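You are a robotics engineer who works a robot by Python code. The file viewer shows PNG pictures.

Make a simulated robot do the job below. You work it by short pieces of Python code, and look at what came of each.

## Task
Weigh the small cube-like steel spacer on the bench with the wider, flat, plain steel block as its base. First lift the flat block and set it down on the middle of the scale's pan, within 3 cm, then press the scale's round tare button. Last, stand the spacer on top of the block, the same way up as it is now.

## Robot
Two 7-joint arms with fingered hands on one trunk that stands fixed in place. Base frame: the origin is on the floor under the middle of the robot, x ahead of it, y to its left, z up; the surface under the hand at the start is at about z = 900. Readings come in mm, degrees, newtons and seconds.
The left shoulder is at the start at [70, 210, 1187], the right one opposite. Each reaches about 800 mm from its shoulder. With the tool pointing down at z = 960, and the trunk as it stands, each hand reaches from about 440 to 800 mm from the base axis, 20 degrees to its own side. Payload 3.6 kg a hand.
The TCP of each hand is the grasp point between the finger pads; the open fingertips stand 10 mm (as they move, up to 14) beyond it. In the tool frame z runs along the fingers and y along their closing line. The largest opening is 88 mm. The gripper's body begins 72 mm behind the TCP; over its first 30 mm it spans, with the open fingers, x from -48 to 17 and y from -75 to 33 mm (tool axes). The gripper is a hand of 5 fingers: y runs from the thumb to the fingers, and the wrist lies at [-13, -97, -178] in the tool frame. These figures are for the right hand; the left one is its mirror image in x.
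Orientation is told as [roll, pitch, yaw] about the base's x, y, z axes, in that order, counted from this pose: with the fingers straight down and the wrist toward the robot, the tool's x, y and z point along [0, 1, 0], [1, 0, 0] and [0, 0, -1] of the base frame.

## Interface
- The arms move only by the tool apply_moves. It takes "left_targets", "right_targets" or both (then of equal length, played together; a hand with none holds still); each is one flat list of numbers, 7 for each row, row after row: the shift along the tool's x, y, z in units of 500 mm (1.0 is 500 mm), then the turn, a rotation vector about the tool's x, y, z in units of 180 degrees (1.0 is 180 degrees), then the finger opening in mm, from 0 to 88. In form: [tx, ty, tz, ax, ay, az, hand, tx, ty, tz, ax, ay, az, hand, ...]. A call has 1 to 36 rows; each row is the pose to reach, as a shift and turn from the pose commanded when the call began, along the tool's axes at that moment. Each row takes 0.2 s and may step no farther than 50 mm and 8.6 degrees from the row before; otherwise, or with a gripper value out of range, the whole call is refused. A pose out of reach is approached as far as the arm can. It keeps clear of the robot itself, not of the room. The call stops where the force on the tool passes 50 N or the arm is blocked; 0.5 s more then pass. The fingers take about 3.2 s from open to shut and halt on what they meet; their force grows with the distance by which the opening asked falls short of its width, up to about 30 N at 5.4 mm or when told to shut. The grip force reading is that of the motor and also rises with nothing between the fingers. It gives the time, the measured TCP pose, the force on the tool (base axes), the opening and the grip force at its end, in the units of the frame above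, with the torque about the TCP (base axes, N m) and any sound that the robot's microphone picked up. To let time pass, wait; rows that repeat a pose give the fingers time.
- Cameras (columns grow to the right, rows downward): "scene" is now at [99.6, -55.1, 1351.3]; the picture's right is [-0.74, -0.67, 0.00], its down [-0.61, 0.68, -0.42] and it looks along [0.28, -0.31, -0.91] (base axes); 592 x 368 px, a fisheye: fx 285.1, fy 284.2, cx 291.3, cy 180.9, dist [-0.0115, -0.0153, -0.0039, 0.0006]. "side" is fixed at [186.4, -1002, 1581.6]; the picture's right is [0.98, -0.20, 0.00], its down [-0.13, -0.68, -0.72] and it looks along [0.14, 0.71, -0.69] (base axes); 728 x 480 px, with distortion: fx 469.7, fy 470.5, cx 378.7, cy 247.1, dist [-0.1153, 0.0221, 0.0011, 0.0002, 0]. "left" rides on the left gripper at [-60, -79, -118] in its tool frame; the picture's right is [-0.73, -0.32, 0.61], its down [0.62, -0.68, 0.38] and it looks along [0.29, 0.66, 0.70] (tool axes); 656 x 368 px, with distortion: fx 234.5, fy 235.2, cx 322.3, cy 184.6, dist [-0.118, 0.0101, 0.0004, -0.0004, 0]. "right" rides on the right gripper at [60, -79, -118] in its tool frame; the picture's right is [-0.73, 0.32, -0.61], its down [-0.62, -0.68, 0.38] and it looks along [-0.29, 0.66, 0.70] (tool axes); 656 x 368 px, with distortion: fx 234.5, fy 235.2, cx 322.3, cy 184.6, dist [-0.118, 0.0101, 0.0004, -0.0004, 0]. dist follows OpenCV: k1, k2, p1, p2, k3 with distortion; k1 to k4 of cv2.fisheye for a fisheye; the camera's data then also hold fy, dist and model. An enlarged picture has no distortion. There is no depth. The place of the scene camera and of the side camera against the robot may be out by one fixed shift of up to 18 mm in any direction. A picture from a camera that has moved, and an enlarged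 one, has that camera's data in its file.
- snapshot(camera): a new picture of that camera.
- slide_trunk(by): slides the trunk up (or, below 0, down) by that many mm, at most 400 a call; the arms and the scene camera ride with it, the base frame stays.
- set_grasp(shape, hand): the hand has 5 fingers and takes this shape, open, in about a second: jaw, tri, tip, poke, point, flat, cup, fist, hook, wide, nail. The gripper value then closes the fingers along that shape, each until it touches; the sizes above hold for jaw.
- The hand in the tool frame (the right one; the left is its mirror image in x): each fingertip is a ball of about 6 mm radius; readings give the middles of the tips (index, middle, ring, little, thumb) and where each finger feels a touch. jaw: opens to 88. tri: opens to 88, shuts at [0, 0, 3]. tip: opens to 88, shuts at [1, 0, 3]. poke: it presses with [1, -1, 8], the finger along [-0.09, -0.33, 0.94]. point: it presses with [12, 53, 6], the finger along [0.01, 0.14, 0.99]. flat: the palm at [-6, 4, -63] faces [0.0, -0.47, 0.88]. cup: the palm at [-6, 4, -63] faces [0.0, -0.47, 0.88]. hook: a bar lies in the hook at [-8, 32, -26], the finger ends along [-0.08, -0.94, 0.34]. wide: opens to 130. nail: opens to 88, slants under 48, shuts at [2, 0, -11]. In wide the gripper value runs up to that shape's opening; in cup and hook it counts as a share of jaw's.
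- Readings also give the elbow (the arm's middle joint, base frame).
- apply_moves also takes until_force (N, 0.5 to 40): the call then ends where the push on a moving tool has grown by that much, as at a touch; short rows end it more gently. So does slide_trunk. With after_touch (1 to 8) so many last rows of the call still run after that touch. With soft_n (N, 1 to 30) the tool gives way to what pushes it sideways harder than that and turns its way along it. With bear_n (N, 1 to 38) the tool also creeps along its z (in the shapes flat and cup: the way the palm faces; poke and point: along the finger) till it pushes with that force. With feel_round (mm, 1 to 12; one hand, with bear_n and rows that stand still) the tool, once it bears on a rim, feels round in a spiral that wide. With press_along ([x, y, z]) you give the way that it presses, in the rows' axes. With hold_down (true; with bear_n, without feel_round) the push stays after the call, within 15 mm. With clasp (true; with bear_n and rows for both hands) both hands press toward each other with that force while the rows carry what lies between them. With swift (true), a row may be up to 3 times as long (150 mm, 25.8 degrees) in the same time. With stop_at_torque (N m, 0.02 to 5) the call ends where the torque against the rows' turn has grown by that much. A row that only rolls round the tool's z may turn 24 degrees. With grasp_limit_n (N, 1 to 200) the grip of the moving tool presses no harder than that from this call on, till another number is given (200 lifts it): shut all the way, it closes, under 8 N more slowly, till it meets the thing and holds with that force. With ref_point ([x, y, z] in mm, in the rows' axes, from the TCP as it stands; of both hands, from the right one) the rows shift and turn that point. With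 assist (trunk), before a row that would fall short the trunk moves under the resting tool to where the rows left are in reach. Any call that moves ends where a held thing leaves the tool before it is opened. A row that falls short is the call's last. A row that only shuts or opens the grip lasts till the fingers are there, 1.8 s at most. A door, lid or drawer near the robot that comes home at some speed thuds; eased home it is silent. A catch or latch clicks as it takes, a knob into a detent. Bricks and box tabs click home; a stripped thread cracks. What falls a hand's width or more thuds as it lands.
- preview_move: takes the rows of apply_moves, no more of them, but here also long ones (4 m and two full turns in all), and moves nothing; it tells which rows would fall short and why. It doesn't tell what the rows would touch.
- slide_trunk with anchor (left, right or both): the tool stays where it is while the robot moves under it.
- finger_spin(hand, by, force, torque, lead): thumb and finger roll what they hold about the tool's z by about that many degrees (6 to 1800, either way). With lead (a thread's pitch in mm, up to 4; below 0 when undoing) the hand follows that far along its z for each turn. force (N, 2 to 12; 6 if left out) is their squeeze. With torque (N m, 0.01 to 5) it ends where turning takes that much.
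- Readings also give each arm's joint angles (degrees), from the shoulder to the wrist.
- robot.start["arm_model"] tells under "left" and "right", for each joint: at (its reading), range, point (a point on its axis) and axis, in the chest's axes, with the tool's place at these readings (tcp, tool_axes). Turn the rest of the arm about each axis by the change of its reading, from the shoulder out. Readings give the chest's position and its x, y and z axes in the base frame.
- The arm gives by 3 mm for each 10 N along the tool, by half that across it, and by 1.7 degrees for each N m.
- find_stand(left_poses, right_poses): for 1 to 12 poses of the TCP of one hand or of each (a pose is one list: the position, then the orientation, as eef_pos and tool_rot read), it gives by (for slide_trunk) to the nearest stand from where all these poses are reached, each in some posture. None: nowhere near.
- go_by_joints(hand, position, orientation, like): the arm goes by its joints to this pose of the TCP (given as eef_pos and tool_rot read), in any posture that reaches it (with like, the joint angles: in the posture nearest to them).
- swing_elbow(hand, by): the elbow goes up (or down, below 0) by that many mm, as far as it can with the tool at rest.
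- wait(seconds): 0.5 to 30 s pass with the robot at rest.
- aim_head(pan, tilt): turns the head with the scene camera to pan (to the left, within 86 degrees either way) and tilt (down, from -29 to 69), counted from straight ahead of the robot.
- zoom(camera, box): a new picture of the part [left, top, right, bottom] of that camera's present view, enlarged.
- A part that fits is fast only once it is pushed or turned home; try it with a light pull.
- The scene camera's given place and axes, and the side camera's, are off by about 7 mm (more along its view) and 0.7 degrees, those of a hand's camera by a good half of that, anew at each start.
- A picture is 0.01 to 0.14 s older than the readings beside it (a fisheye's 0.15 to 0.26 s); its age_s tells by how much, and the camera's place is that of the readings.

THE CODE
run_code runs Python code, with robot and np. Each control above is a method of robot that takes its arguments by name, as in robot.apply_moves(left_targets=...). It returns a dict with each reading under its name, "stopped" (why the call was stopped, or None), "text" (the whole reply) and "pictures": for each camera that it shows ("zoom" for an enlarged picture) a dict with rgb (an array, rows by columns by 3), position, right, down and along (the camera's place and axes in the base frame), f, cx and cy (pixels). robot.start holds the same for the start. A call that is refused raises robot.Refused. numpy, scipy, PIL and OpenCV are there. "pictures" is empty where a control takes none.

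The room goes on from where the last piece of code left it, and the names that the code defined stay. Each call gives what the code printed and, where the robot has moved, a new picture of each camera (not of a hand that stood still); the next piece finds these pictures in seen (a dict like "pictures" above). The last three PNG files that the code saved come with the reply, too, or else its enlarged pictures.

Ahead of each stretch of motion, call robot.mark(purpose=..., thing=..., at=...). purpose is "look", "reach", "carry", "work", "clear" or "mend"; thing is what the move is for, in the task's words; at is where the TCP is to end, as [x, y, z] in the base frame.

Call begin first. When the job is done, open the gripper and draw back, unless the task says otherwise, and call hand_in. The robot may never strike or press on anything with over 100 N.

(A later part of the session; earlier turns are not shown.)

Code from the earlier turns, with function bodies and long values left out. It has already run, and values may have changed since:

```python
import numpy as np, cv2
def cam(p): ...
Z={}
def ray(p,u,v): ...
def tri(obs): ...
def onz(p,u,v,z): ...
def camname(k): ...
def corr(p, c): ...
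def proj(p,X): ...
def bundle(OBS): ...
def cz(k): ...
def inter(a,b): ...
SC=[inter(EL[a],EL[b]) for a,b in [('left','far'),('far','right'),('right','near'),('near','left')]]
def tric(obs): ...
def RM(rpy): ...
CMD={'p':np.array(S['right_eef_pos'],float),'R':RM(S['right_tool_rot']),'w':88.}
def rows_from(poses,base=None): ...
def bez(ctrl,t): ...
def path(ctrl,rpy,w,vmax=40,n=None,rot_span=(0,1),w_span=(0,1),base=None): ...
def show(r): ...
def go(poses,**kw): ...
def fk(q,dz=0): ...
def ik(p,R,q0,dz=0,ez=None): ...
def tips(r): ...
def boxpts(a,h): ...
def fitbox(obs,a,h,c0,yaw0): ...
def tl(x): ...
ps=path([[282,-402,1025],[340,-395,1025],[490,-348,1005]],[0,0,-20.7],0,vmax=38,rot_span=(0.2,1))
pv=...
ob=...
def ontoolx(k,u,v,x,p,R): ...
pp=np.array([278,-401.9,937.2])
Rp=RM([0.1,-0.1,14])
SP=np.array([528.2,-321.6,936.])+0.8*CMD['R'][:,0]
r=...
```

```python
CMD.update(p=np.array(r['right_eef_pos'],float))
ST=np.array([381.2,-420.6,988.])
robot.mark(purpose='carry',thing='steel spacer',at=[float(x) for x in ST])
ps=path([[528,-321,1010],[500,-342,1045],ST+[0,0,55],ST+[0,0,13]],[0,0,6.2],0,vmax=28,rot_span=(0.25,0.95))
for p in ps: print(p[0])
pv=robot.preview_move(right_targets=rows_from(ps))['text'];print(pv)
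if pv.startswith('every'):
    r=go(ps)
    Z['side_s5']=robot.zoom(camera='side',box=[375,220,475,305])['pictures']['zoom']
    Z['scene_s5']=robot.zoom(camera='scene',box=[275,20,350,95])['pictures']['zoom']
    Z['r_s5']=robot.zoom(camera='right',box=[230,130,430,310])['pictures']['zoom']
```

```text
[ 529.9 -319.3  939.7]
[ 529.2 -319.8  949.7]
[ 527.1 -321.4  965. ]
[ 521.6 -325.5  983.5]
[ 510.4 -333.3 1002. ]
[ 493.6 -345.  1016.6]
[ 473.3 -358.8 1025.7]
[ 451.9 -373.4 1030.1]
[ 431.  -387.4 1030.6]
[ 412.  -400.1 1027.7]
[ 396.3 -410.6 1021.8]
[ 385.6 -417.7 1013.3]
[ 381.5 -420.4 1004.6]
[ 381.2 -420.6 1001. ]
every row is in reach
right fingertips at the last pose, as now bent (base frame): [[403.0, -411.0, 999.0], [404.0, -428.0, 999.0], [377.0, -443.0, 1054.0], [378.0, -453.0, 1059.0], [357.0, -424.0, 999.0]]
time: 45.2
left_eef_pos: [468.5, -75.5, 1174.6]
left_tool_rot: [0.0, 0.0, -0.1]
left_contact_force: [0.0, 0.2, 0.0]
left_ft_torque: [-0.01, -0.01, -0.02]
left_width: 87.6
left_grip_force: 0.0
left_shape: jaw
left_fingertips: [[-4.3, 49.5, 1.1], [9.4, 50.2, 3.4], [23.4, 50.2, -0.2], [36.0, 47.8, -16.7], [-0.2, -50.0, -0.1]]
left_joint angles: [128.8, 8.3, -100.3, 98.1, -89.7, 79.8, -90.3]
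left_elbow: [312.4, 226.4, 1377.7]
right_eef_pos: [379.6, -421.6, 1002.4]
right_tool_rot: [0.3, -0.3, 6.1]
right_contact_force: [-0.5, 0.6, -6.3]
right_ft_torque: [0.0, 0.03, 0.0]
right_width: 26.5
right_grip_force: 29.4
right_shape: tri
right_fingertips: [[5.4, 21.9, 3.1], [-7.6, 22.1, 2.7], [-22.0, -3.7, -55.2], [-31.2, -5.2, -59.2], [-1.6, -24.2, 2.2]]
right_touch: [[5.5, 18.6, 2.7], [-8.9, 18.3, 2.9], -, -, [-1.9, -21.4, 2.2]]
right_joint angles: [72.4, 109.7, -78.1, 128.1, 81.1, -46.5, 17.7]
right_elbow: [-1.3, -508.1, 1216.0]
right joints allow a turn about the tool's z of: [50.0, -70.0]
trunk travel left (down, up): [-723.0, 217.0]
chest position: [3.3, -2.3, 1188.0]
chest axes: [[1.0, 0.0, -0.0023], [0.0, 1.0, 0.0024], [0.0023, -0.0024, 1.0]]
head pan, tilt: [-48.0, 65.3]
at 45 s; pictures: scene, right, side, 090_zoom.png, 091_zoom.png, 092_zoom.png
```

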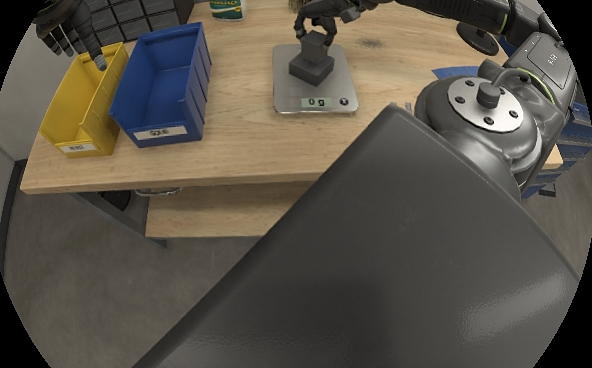

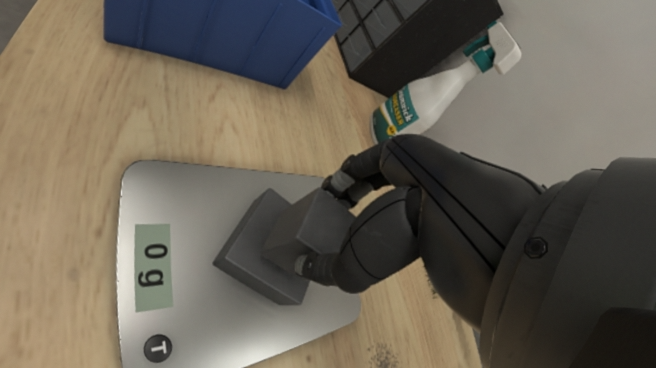

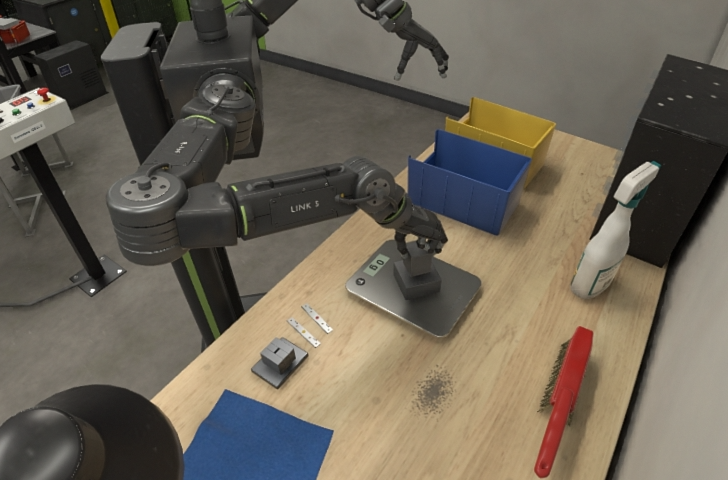

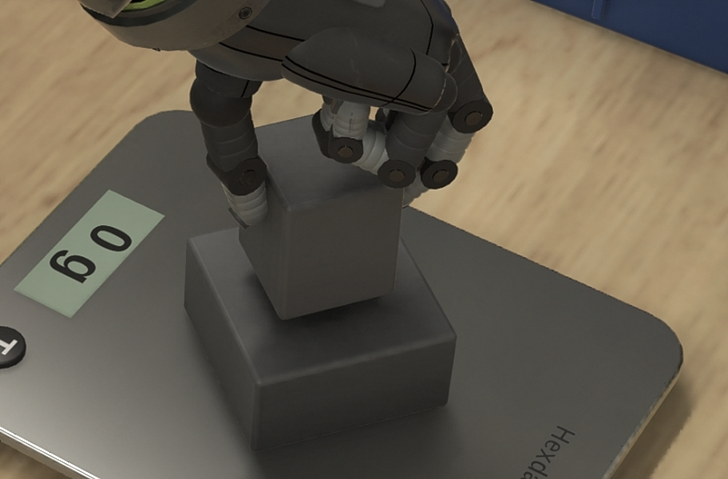

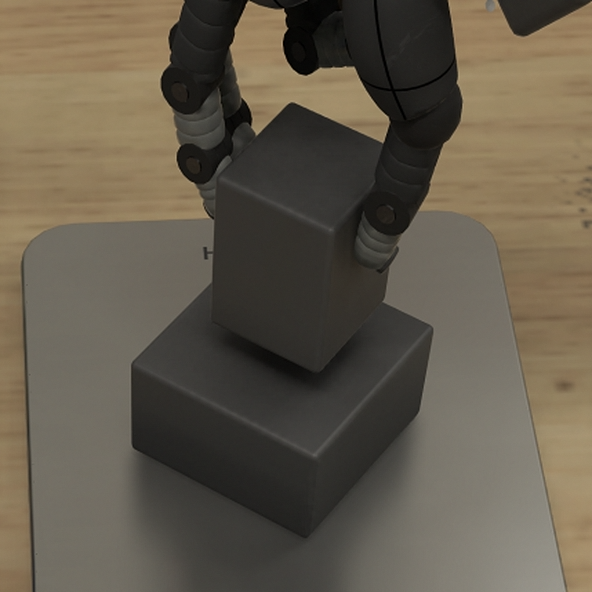

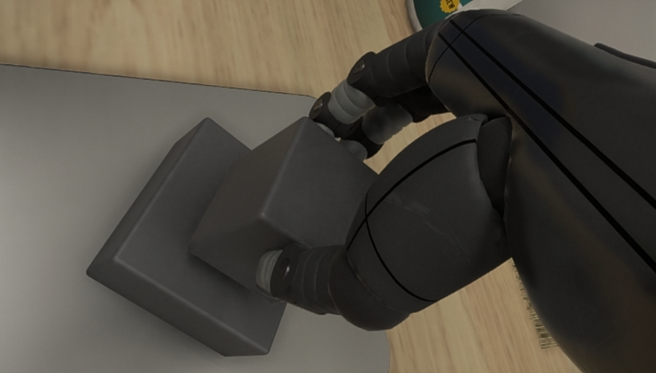

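```python
ob=[('scene_s5','Q',215,178),('scene_s5','R',291,100),('scene_s5','P',333,230),('scene_s5','p',320,376),('scene_s5','q',211,322),('side_s5','S',289,210),('side_s5','s',282,322),('side_s5','r',395,292),('r_s5','Q',305,115),('r_s5','P',260,214),('r_s5','p',186,249)]
print(fitbox(ob,39.1,48.6,[381,-425,990],7))
ob=[('scene_s5','Q',131,362),('scene_s5','P',315,455),('scene_s5','S',435,326),('scene_s5','p',306,538),('scene_s5','q',131,448),('side_s5','P',188,238),('side_s5','S',259,383),('side_s5','R',457,336),('side_s5','r',448,402),('r_s5','Q',208,116),('r_s5','P',113,259),('r_s5','S',267,355),('r_s5','p',85,272)]
print(fitbox(ob,69,33.4,[381,-425,936],7))
```

```text
(array([ 378.9, -426.2,  989. ,   -0.9,    0.2,    7.5]), np.float64(3.353040136579537))
(array([ 381.6, -423.8,  935.3,    0.3,    0.2,    6.6]), np.float64(3.1750208955423886))
at 45 s; pictures: none, as the robot has not moved
```

```python
p0=CMD['p'].copy()
ps=[(p0+[min(1,d/8)*2.6,min(1,d/8)*2.3,-d],CMD['R'],0) for d in (3,6,9,11,12.5,14,15,16,17,18)]
r=go(ps,until_force=4.5)
a=robot.zoom(camera='side',box=[360,220,475,310])
```

```text
time: 47.2
left_eef_pos: [468.6, -75.5, 1174.5]
left_tool_rot: [0.0, 0.0, -0.1]
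left_contact_force: [0.2, -0.3, 0.1]
left_ft_torque: [0.04, -0.01, 0.02]
left_width: 87.6
left_grip_force: 0.1
left_shape: jaw
left_fingertips: [[-4.3, 49.5, 1.1], [9.4, 50.2, 3.4], [23.4, 50.2, -0.2], [36.0, 47.8, -16.7], [-0.2, -50.0, -0.1]]
left_joint angles: [128.7, 8.2, -100.3, 98.1, -89.7, 79.8, -90.3]
left_elbow: [314.4, 224.7, 1379.9]
right_eef_pos: [384.0, -418.3, 989.6]
right_tool_rot: [0.3, 0.0, 6.1]
right_contact_force: [0.6, -0.8, -4.7]
right_ft_torque: [0.01, 0.04, -0.02]
right_width: 26.5
right_grip_force: 29.9
right_shape: tri
right_fingertips: [[5.4, 21.9, 3.1], [-7.6, 22.1, 2.7], [-22.0, -3.7, -55.2], [-31.2, -5.2, -59.2], [-1.6, -24.2, 2.2]]
right_touch: [[6.0, 18.5, 3.1], [-9.0, 19.4, 2.9], -, -, [-1.4, -20.6, 2.4]]
right_joint angles: [71.3, 108.6, -79.2, 127.8, 78.8, -45.0, 19.3]
right_elbow: [5.2, -509.8, 1214.7]
right joints allow a turn about the tool's z of: [50.0, -80.0]
trunk travel left (down, up): [-724.0, 216.0]
chest position: [3.3, -2.2, 1187.9]
chest axes: [[1.0, 0.0, -0.0023], [0.0, 1.0, 0.0023], [0.0023, -0.0023, 1.0]]
head pan, tilt: [-48.0, 65.3]
stopped in row 8 (right hand): the force on the tool changed by as much as was asked; the commanded pose now lies on the row's line, as far along as the tool got
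at 47 s; pictures: scene, right, side, 095_zoom.png
```

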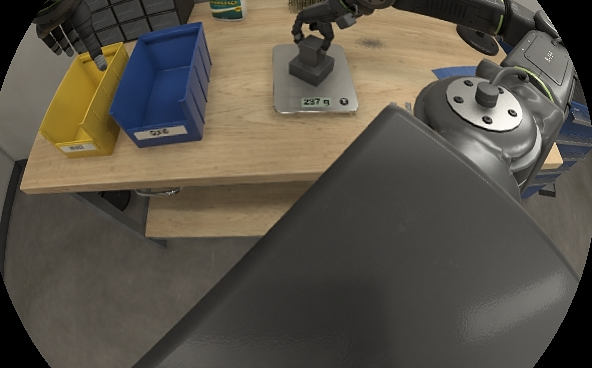

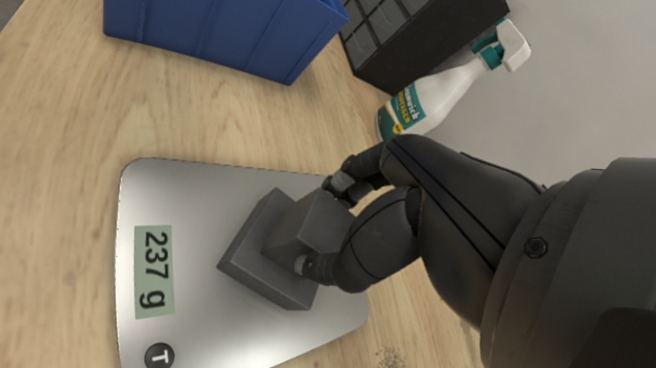

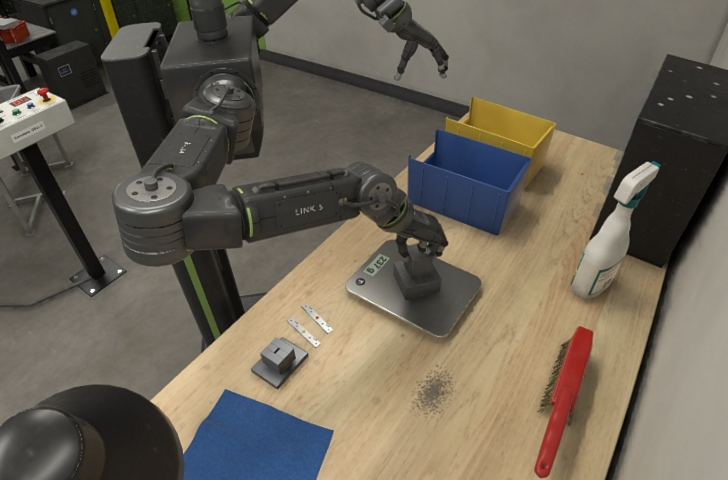

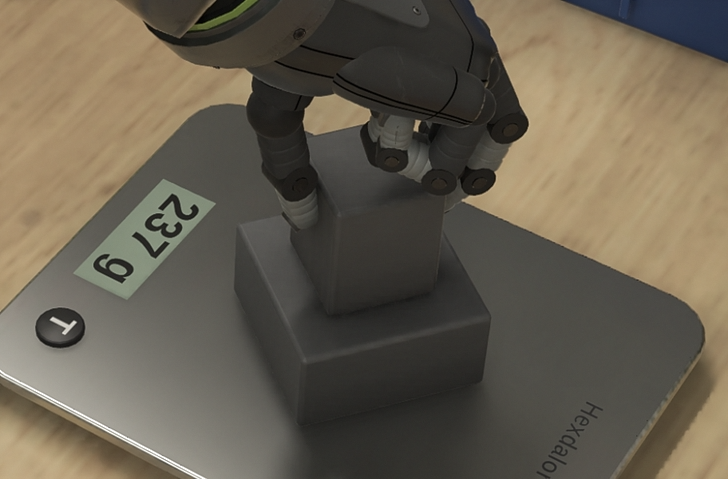

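```python
END=np.array([350.,-430.,1130.])
robot.mark(purpose='clear',thing='steel spacer',at=[float(x) for x in END])
r=go([(CMD['p'],CMD['R'],72)])
ft=np.array(r['right_fingertips'])
if ft[0,1]>31 and ft[1,1]>31 and ft[4,1]<-31 and not r['stopped']:
    r=go(path([CMD['p']+[0,0,60],CMD['p']+[0,0,110],END],[0,0,6.1],72,vmax=32))
Z['side_e']=robot.zoom(camera='side',box=[330,210,510,350])['pictures']['zoom']
Z['scene_e']=robot.zoom(camera='scene',box=[260,20,370,125])['pictures']['zoom']
```

```text
time: 48.9
left_eef_pos: [468.2, -75.1, 1174.7]
left_tool_rot: [0.0, 0.0, -0.1]
left_contact_force: [-1.0, -0.6, -0.7]
left_mean force: [0.01, -0.12, -0.03]
left_ft_torque: [0.02, -0.01, -0.02]
left_width: 87.6
left_grip_force: 0.1
left_shape: jaw
left_fingertips: [[-4.3, 49.5, 1.1], [9.4, 50.2, 3.4], [23.4, 50.2, -0.2], [36.0, 47.8, -16.7], [-0.2, -50.0, -0.1]]
left_joint angles: [128.7, 8.2, -100.4, 98.0, -89.7, 79.8, -90.3]
left_elbow: [314.4, 224.7, 1379.9]
right_eef_pos: [383.7, -417.9, 989.6]
right_tool_rot: [0.2, -0.3, 6.1]
right_contact_force: [0.2, 0.7, 0.2]
right_mean force: [0.35, -0.26, -0.98]
right_ft_torque: [0.0, -0.03, 0.01]
right_width: 72.0
right_grip_force: 0.1
right_shape: tri
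right_fingertips: [[6.9, 42.0, 2.4], [-6.8, 41.7, 4.6], [-20.8, -5.1, -46.9], [-31.5, -7.1, -53.0], [0.1, -43.0, 1.7]]
right_joint angles: [71.2, 108.6, -79.3, 127.9, 78.6, -44.8, 19.4]
right_elbow: [5.2, -509.8, 1214.7]
right joints allow a turn about the tool's z of: [50.0, -80.0]
trunk travel left (down, up): [-724.0, 216.0]
chest position: [2.2, -1.7, 1187.8]
chest axes: [[1.0, 0.0, -0.0018], [0.0, 1.0, 0.0018], [0.0018, -0.0018, 1.0]]
head pan, tilt: [-48.0, 65.3]
time: 51.0
left_eef_pos: [468.2, -75.1, 1174.7]
left_tool_rot: [0.0, 0.0, -0.1]
left_contact_force: [-0.5, 0.5, 0.3]
left_ft_torque: [-0.01, -0.01, -0.01]
left_width: 87.6
left_grip_force: 0.1
left_shape: jaw
left_fingertips: [[-4.3, 49.5, 1.1], [9.4, 50.2, 3.4], [23.4, 50.2, -0.2], [36.0, 47.8, -16.7], [-0.2, -50.0, -0.1]]
left_joint angles: [128.7, 8.2, -100.4, 97.9, -89.7, 79.8, -90.4]
left_elbow: [314.4, 224.7, 1379.9]
right_eef_pos: [349.1, -430.4, 1129.6]
right_tool_rot: [-0.1, 0.1, 6.0]
right_contact_force: [-0.2, 0.8, 0.8]
right_ft_torque: [0.0, -0.01, 0.0]
right_width: 72.0
right_grip_force: 0.0
right_shape: tri
right_fingertips: [[6.9, 42.0, 2.4], [-6.8, 41.7, 4.6], [-20.8, -5.1, -46.9], [-30.8, -6.4, -51.9], [0.1, -43.0, 1.7]]
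right_joint angles: [81.2, 112.5, -58.5, 125.7, 99.9, -70.3, 10.7]
right_elbow: [-19.1, -504.4, 1218.1]
right joints allow a turn about the tool's z of: [110.0, -80.0]
trunk travel left (down, up): [-724.0, 216.0]
chest position: [1.9, -1.7, 1187.6]
chest axes: [[1.0, 0.0, -0.0016], [0.0, 1.0, 0.0017], [0.0016, -0.0017, 1.0]]
head pan, tilt: [-48.0, 65.3]
at 51 s; pictures: scene, right, side, 099_zoom.png, 100_zoom.png
```

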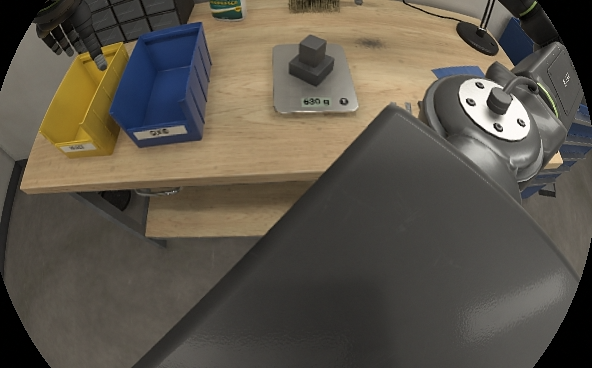

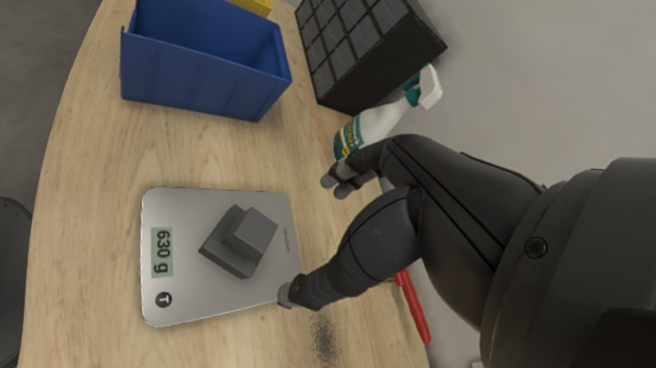

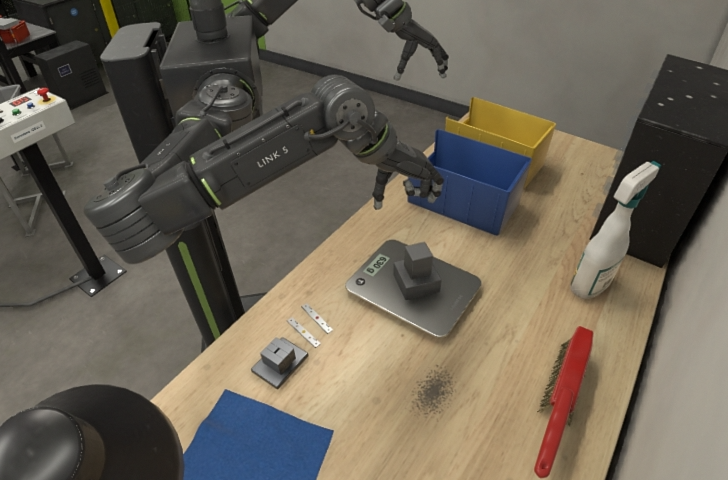

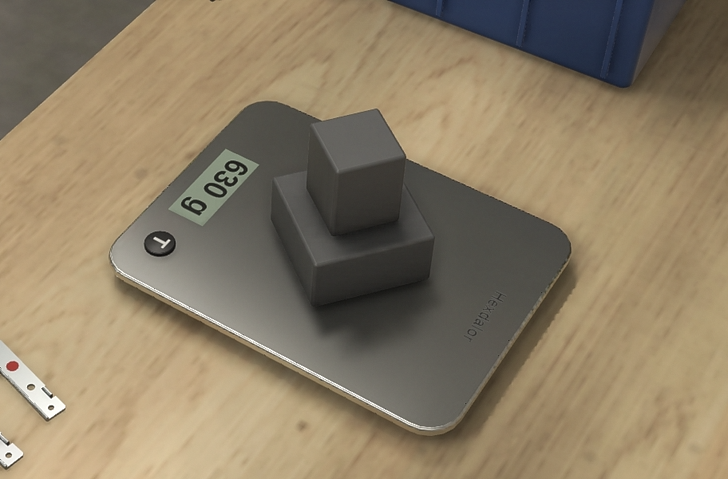

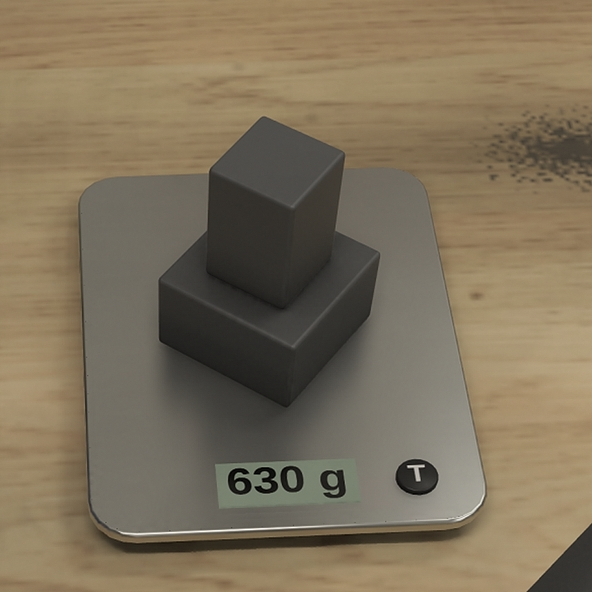

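```python
b,_=fitbox([('scene_e','Q',158,279),('scene_e','P',293,349),('scene_e','S',382,253),('scene_e','p',287,407),('scene_e','q',159,341),('side_e','P',273,177),('side_e','S',315,266),('side_e','R',435,237),('side_e','s',312,306),('side_e','r',430,278)],69,33.4,[381,-425,936],7)
s,_=fitbox([('scene_e','Q',208,168),('scene_e','R',263,115),('scene_e','S',346,152),('scene_e','P',293,208),('scene_e','p',285,310),('scene_e','q',206,271),('side_e','P',310,123),('side_e','Q',377,108),('side_e','R',406,155),('side_e','S',338,171),('side_e','s',334,237)],39.1,48.6,[381,-425,976],7)
print('block',b,'from pan centre',np.linalg.norm(b[:2]-np.mean(SC,0)))
print('spacer',s,'from block centre',np.linalg.norm(s[:2]-b[:2]))
print('button',tric([('scene_e',417,475),('side_e',160,243)]))
```

```text
block [ 381.6 -423.4  935.    -0.1    0.3    6.1] from pan centre 6.4443190510986925
spacer [ 381.9 -422.6  977.9   -0.5    0.2    7.4] from block centre 0.877361588379043
button (array([ 277.8, -400. ,  919.6]), [0.0, 0.0])
at 51 s; pictures: none, as the robot has not moved
```

Request:
hand_in()

```text
Handed in.
```

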